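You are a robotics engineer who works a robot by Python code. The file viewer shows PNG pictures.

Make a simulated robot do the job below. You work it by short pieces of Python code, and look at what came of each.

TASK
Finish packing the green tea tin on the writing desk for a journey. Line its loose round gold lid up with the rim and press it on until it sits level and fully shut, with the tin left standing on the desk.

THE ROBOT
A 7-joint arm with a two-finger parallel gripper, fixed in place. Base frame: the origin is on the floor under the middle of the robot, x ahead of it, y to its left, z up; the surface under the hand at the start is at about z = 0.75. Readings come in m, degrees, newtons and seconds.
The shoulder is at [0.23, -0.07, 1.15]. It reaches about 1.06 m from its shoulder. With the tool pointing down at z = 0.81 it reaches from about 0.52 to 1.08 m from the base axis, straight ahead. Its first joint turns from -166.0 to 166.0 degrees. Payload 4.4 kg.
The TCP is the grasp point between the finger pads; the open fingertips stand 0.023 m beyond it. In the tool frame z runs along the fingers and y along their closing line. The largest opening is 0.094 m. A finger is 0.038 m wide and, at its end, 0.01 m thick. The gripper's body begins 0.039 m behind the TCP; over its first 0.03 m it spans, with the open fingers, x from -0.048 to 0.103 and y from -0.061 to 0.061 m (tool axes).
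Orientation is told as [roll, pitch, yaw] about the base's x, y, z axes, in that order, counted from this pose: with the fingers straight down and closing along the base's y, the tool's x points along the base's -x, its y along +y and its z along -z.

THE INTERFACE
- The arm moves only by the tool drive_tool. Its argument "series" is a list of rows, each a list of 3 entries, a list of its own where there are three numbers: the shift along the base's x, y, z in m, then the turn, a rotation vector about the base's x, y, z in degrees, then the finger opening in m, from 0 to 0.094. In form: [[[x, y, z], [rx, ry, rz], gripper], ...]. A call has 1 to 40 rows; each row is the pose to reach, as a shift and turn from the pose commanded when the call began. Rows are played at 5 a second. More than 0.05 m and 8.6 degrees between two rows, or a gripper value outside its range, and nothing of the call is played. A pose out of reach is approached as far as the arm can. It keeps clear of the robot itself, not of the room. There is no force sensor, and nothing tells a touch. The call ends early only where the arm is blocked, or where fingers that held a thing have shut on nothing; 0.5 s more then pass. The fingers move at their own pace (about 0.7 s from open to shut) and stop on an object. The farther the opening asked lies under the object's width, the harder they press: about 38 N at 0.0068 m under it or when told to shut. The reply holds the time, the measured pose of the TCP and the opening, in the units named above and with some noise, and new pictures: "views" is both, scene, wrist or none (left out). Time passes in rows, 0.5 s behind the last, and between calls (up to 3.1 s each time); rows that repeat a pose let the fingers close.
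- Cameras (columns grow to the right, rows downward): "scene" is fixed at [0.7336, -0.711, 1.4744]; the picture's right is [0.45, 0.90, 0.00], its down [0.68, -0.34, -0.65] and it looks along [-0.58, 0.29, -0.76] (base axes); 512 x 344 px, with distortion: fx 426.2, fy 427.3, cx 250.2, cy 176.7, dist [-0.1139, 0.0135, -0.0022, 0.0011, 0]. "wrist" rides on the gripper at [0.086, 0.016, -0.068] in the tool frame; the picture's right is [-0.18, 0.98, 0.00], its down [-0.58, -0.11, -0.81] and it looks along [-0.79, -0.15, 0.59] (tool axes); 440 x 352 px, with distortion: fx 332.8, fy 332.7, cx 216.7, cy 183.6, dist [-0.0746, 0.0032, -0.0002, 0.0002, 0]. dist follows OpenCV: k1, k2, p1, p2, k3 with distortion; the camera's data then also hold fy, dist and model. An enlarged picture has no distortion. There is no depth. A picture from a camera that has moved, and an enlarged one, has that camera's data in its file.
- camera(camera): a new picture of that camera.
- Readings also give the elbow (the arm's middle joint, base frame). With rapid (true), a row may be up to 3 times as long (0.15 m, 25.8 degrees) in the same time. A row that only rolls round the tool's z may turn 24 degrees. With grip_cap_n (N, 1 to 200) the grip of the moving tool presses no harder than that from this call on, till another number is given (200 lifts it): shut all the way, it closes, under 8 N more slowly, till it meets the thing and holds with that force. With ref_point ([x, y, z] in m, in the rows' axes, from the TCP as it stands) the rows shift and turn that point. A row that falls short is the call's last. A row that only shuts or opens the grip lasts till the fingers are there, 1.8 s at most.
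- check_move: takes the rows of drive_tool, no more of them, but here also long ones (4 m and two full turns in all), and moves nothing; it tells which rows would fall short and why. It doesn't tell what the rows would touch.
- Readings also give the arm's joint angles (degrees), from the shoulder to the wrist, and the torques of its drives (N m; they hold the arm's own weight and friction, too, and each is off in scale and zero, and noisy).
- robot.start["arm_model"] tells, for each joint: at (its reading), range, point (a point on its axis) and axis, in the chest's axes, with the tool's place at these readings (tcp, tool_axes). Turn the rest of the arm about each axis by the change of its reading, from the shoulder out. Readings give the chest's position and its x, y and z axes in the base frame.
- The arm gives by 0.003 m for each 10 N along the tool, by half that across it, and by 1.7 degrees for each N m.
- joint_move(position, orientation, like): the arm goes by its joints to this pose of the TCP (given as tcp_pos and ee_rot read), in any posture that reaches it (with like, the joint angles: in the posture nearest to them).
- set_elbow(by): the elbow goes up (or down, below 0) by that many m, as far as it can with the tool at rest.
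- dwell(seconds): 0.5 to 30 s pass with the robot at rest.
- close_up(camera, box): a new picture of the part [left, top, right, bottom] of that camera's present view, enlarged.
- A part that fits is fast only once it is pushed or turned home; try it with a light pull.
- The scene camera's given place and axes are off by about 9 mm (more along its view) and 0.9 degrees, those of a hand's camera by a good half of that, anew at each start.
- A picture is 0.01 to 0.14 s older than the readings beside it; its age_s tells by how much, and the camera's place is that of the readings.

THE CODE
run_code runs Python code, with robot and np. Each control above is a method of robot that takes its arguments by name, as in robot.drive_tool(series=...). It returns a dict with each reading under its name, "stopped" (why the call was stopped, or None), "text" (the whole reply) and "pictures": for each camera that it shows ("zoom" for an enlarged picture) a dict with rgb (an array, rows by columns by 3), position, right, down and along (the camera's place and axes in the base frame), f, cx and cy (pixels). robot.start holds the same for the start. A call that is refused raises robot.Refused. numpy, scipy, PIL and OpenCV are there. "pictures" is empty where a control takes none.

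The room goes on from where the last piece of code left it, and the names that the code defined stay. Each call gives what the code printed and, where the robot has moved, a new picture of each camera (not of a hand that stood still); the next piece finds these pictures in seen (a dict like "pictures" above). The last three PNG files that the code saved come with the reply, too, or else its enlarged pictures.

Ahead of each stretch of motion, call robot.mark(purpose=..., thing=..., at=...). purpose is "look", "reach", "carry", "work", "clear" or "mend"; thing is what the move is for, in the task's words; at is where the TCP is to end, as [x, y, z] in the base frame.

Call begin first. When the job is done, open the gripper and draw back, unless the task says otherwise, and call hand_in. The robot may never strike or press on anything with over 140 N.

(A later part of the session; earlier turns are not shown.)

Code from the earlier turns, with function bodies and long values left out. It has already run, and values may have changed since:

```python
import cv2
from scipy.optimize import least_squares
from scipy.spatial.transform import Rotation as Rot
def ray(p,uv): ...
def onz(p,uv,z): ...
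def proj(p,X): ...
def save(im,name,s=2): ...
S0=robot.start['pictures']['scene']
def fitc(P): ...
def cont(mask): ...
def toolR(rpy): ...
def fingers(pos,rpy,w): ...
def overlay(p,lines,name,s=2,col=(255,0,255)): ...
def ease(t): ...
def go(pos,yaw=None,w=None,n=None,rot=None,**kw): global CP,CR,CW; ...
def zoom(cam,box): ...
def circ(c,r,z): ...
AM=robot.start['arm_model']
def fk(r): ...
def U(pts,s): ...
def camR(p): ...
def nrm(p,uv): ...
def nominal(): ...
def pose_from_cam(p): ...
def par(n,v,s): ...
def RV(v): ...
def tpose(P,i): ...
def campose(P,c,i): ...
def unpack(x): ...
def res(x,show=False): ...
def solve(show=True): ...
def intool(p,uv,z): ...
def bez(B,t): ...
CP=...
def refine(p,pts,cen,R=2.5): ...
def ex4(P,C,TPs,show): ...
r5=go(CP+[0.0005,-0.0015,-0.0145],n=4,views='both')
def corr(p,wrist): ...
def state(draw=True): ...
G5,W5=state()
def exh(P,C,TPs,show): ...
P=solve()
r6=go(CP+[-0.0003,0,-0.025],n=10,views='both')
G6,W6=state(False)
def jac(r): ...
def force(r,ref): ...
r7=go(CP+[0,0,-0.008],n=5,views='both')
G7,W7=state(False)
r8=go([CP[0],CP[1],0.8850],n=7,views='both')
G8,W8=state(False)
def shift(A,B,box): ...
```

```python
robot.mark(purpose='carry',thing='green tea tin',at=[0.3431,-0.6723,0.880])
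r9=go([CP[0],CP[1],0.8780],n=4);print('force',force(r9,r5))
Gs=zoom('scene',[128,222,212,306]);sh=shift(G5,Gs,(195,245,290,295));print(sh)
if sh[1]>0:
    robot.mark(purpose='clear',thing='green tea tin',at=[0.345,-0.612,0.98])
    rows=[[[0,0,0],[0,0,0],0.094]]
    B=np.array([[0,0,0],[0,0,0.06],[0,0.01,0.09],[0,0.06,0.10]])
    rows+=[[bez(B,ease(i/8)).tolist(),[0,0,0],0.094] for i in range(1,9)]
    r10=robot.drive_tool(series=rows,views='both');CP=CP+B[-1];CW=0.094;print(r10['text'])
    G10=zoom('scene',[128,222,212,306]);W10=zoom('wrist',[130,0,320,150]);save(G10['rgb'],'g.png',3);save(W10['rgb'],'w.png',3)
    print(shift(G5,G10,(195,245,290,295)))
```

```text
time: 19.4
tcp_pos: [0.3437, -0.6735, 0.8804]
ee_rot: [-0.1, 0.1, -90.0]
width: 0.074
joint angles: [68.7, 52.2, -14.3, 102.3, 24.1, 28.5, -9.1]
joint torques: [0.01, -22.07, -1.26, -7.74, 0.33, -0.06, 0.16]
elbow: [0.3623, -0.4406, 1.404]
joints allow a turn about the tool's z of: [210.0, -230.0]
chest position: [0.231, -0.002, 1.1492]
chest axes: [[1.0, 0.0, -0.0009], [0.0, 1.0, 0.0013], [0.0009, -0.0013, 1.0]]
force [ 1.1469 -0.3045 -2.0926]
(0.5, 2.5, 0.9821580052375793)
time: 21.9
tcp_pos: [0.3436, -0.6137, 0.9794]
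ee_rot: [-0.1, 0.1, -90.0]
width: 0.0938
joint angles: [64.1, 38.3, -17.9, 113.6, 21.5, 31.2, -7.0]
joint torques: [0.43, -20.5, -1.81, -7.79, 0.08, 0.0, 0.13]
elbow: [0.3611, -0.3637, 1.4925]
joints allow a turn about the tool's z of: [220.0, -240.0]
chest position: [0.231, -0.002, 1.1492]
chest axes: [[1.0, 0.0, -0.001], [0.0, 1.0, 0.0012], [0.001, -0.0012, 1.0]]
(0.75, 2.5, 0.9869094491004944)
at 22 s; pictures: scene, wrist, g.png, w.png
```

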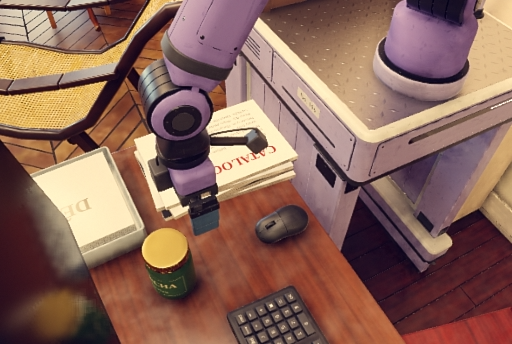

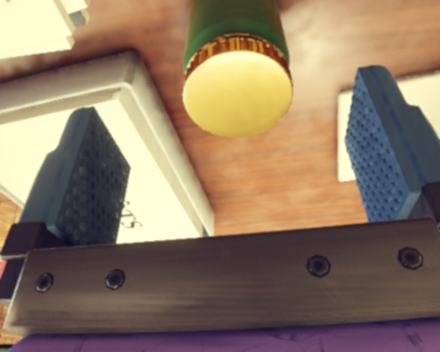

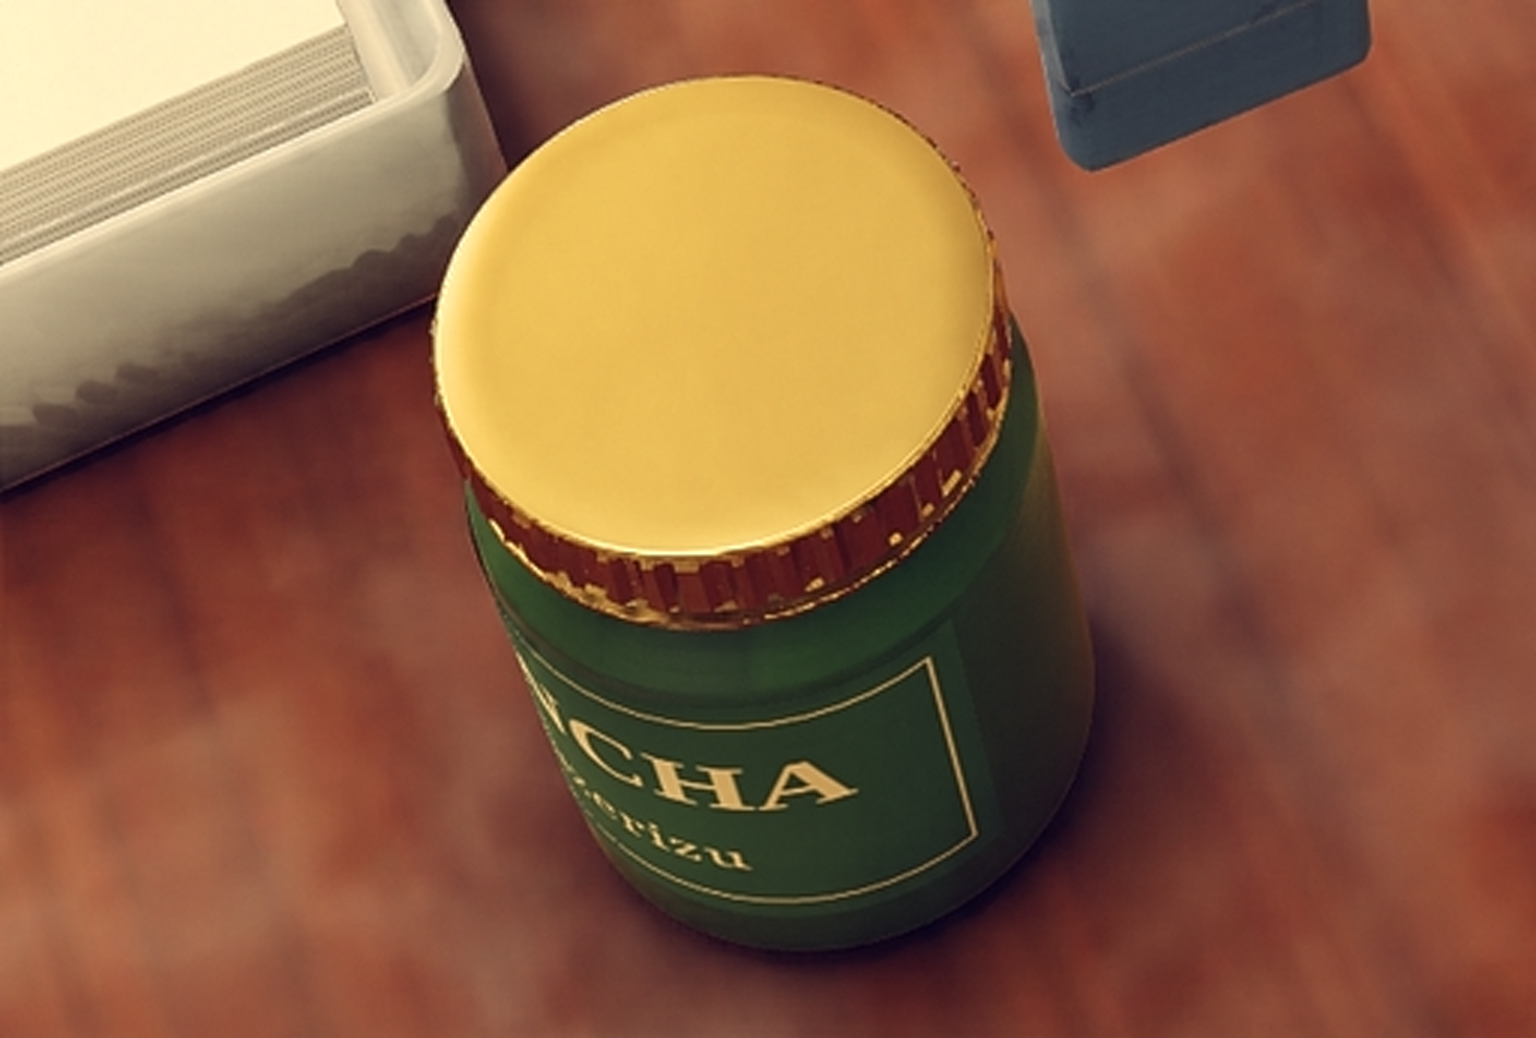

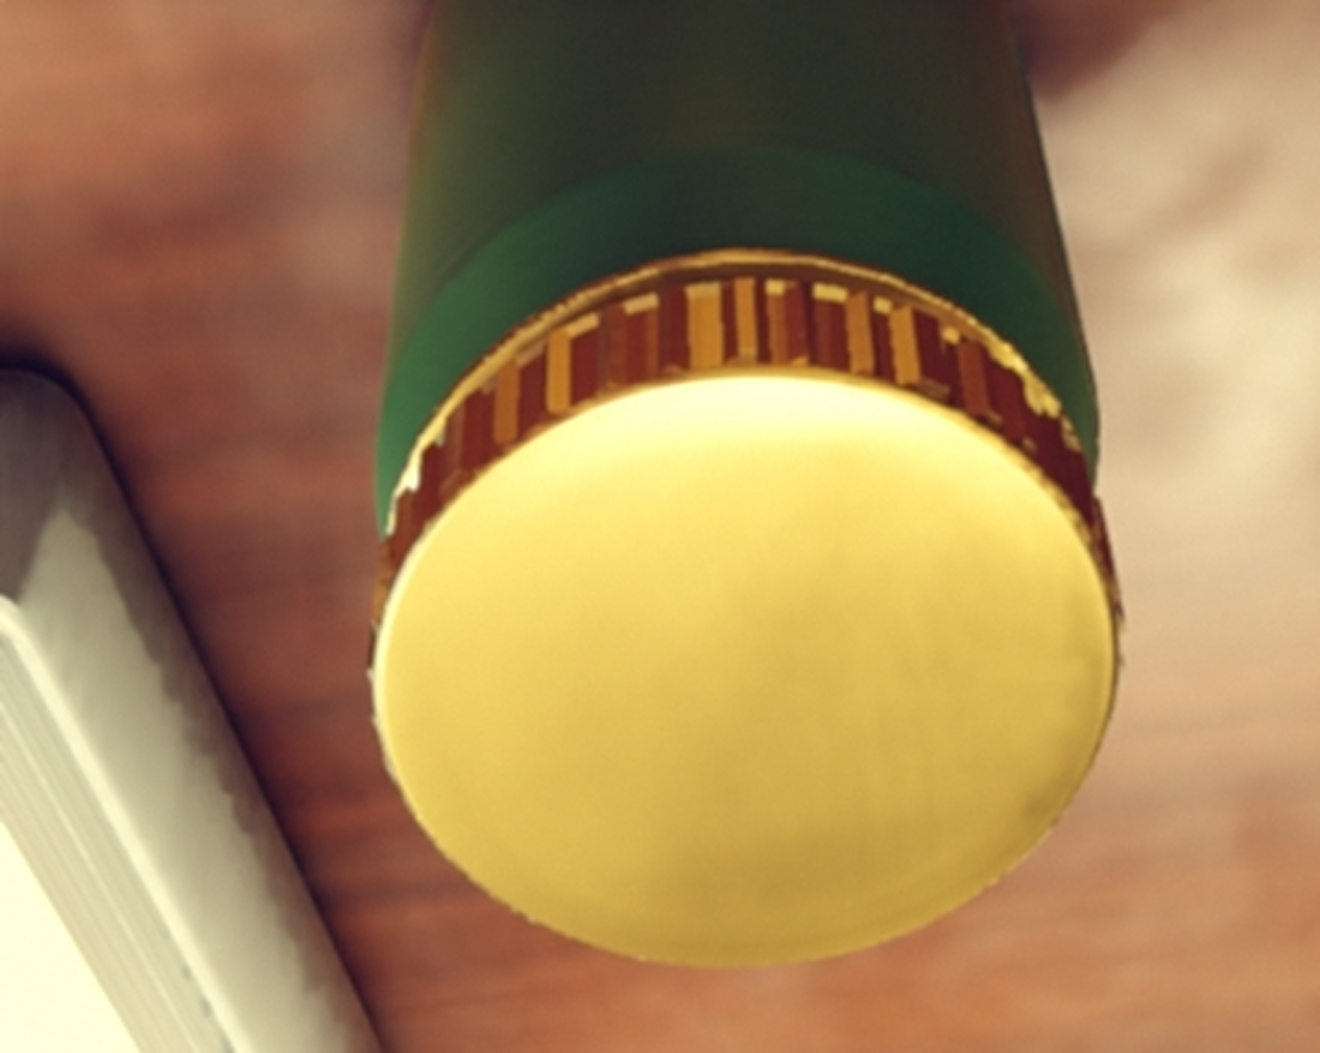

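```python
Gc=corr(G10,0);Wc=corr(W10,1)
dT=(onz(Gc,[[242.75,272.5]],0.8)-onz(Gc,[[242,270]],0.8))[0,:2];T2=P['T']+dT;print('tin shift',dT)
im=G10['rgb'].astype(int);m=((im[...,1]>150)&(im[...,0]-im[...,2]>70)&(im[...,0]>205)).astype(np.uint8)
m=cv2.morphologyEx(m,cv2.MORPH_OPEN,cv2.getStructuringElement(cv2.MORPH_ELLIPSE,(15,15)));n,lab=cv2.connectedComponents(m);cs=cont(lab==lab[105,238])[::8]
cs=refine(G10,cs,np.array([238,105.]))
im=W10['rgb'].astype(int);m=((im[...,1]>150)&(im[...,1]-im[...,2]>45)|(im[...,1]>225)).astype(np.uint8)
m=cv2.morphologyEx(m,cv2.MORPH_OPEN,cv2.getStructuringElement(cv2.MORPH_ELLIPSE,(21,21)));n,lab=cv2.connectedComponents(m);cw=refine(W10,cont(lab==lab[222,248])[::8],np.array([248,222.]))
def f(x):
    Rl=RV([x[3],x[4],0]);out=[]
    for p,c in ((Gc,cs),(Wc,cw)):
        o=(p['position']-x[:3])@Rl;d=ray(p,c)@Rl;X=o-d*o[2]/d[:,2:3];out.append(np.linalg.norm(X[:,:2],axis=1)-x[5])
    return np.concatenate(out)*1e3
s=least_squares(f,[*T2,.87,0,0,.037],loss='soft_l1',f_scale=.3,x_scale=.001)
print('lid',s.x[:3],'tin axis',T2,'tilt deg',np.degrees(s.x[3:5]),'r',s.x[5],'above rim',s.x[2]-P['rim'][1],'rms',s.fun.std())
```

```text
tin shift [ 0.0012 -0.0001]
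lid [ 0.3429 -0.6727  0.8684] tin axis [ 0.3443 -0.6724] tilt deg [0.9129 2.7719] r 0.0367056462705337 above rim 0.00040764187163444543 rms 2.8534243769587384
at 22 s; pictures: none, as the robot has not moved
```

```python
cs=refine(G10,U([(750,75),(660,88),(570,127),(495,190),(450,265),(435,340),(448,415),(490,485),(560,536),(640,556),(720,555),(810,528),(890,478),(955,400),(988,315),(985,235),(950,165),(890,112),(820,84)],3),np.array([238,105.]),1.5)
cw=refine(W10,U([(760,366),(660,381),(560,420),(470,488),(405,572),(375,670),(390,770),(450,860),(540,925),(640,959),(740,968),(850,951),(960,903),(1050,826),(1105,730),(1112,620),(1075,520),(1000,439),(890,384)],3),np.array([248,222.]),1.5)
s=least_squares(f,[*T2,.87,0,0,.037],loss='soft_l1',f_scale=.3,x_scale=.001)
print('lid',s.x[:3],'tin axis',T2,'tilt deg',np.degrees(s.x[3:5]),'r',s.x[5],'above rim',s.x[2]-P['rim'][1],'rms',s.fun.std())
for z in (.868,.869,.870,.871):print(z,fitc(onz(Gc,cs,z)),fitc(onz(Wc,cw,z)))
S1=robot.camera(camera='scene')['pictures']['scene']
save(np.hstack([S0['rgb'],S1['rgb']]),'a.png',1.5)
```

```text
lid [ 0.344  -0.6723  0.8704] tin axis [ 0.3443 -0.6724] tilt deg [-0.148   0.1429] r 0.03737409384361317 above rim 0.0023239738260595333 rms 0.2903334825046823
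0.868 (array([ 0.3423, -0.6724]), np.float64(0.03752708619995274), np.float64(0.00022636026911984587)) (array([ 0.344 , -0.6741]), np.float64(0.03790755204558499), np.float64(0.0002694753329402613))
0.869 (array([ 0.3429, -0.6724]), np.float64(0.037464714455478984), np.float64(0.0002259840479341591)) (array([ 0.3441, -0.6733]), np.float64(0.03770242587572628), np.float64(0.0002680171421594159))
0.87 (array([ 0.3436, -0.6725]), np.float64(0.037402342711001166), np.float64(0.0002256078267484847)) (array([ 0.3441, -0.6725]), np.float64(0.03749729970587495), np.float64(0.00026655895137858975))
0.871 (array([ 0.3442, -0.6725]), np.float64(0.03733997096651927), np.float64(0.00022523160556281563)) (array([ 0.3442, -0.6717]), np.float64(0.03729217353601771), np.float64(0.0002651007605977625))
at 22 s; pictures: a.png
```

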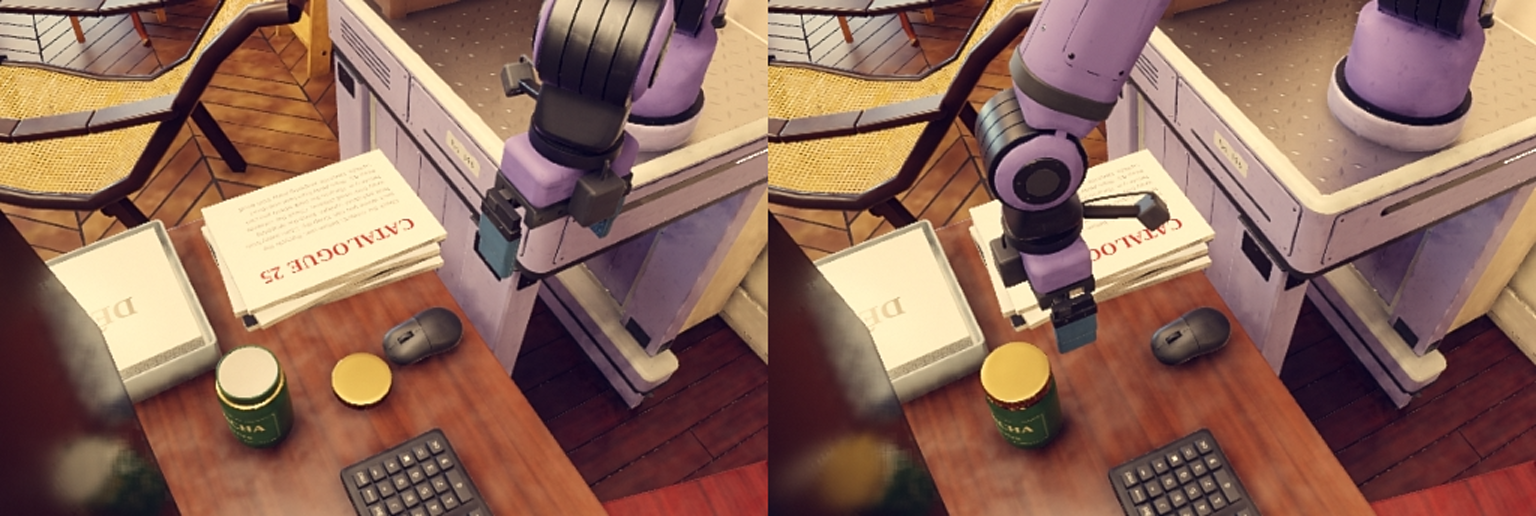

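Request:
hand_in()

```text
Handed in.
```

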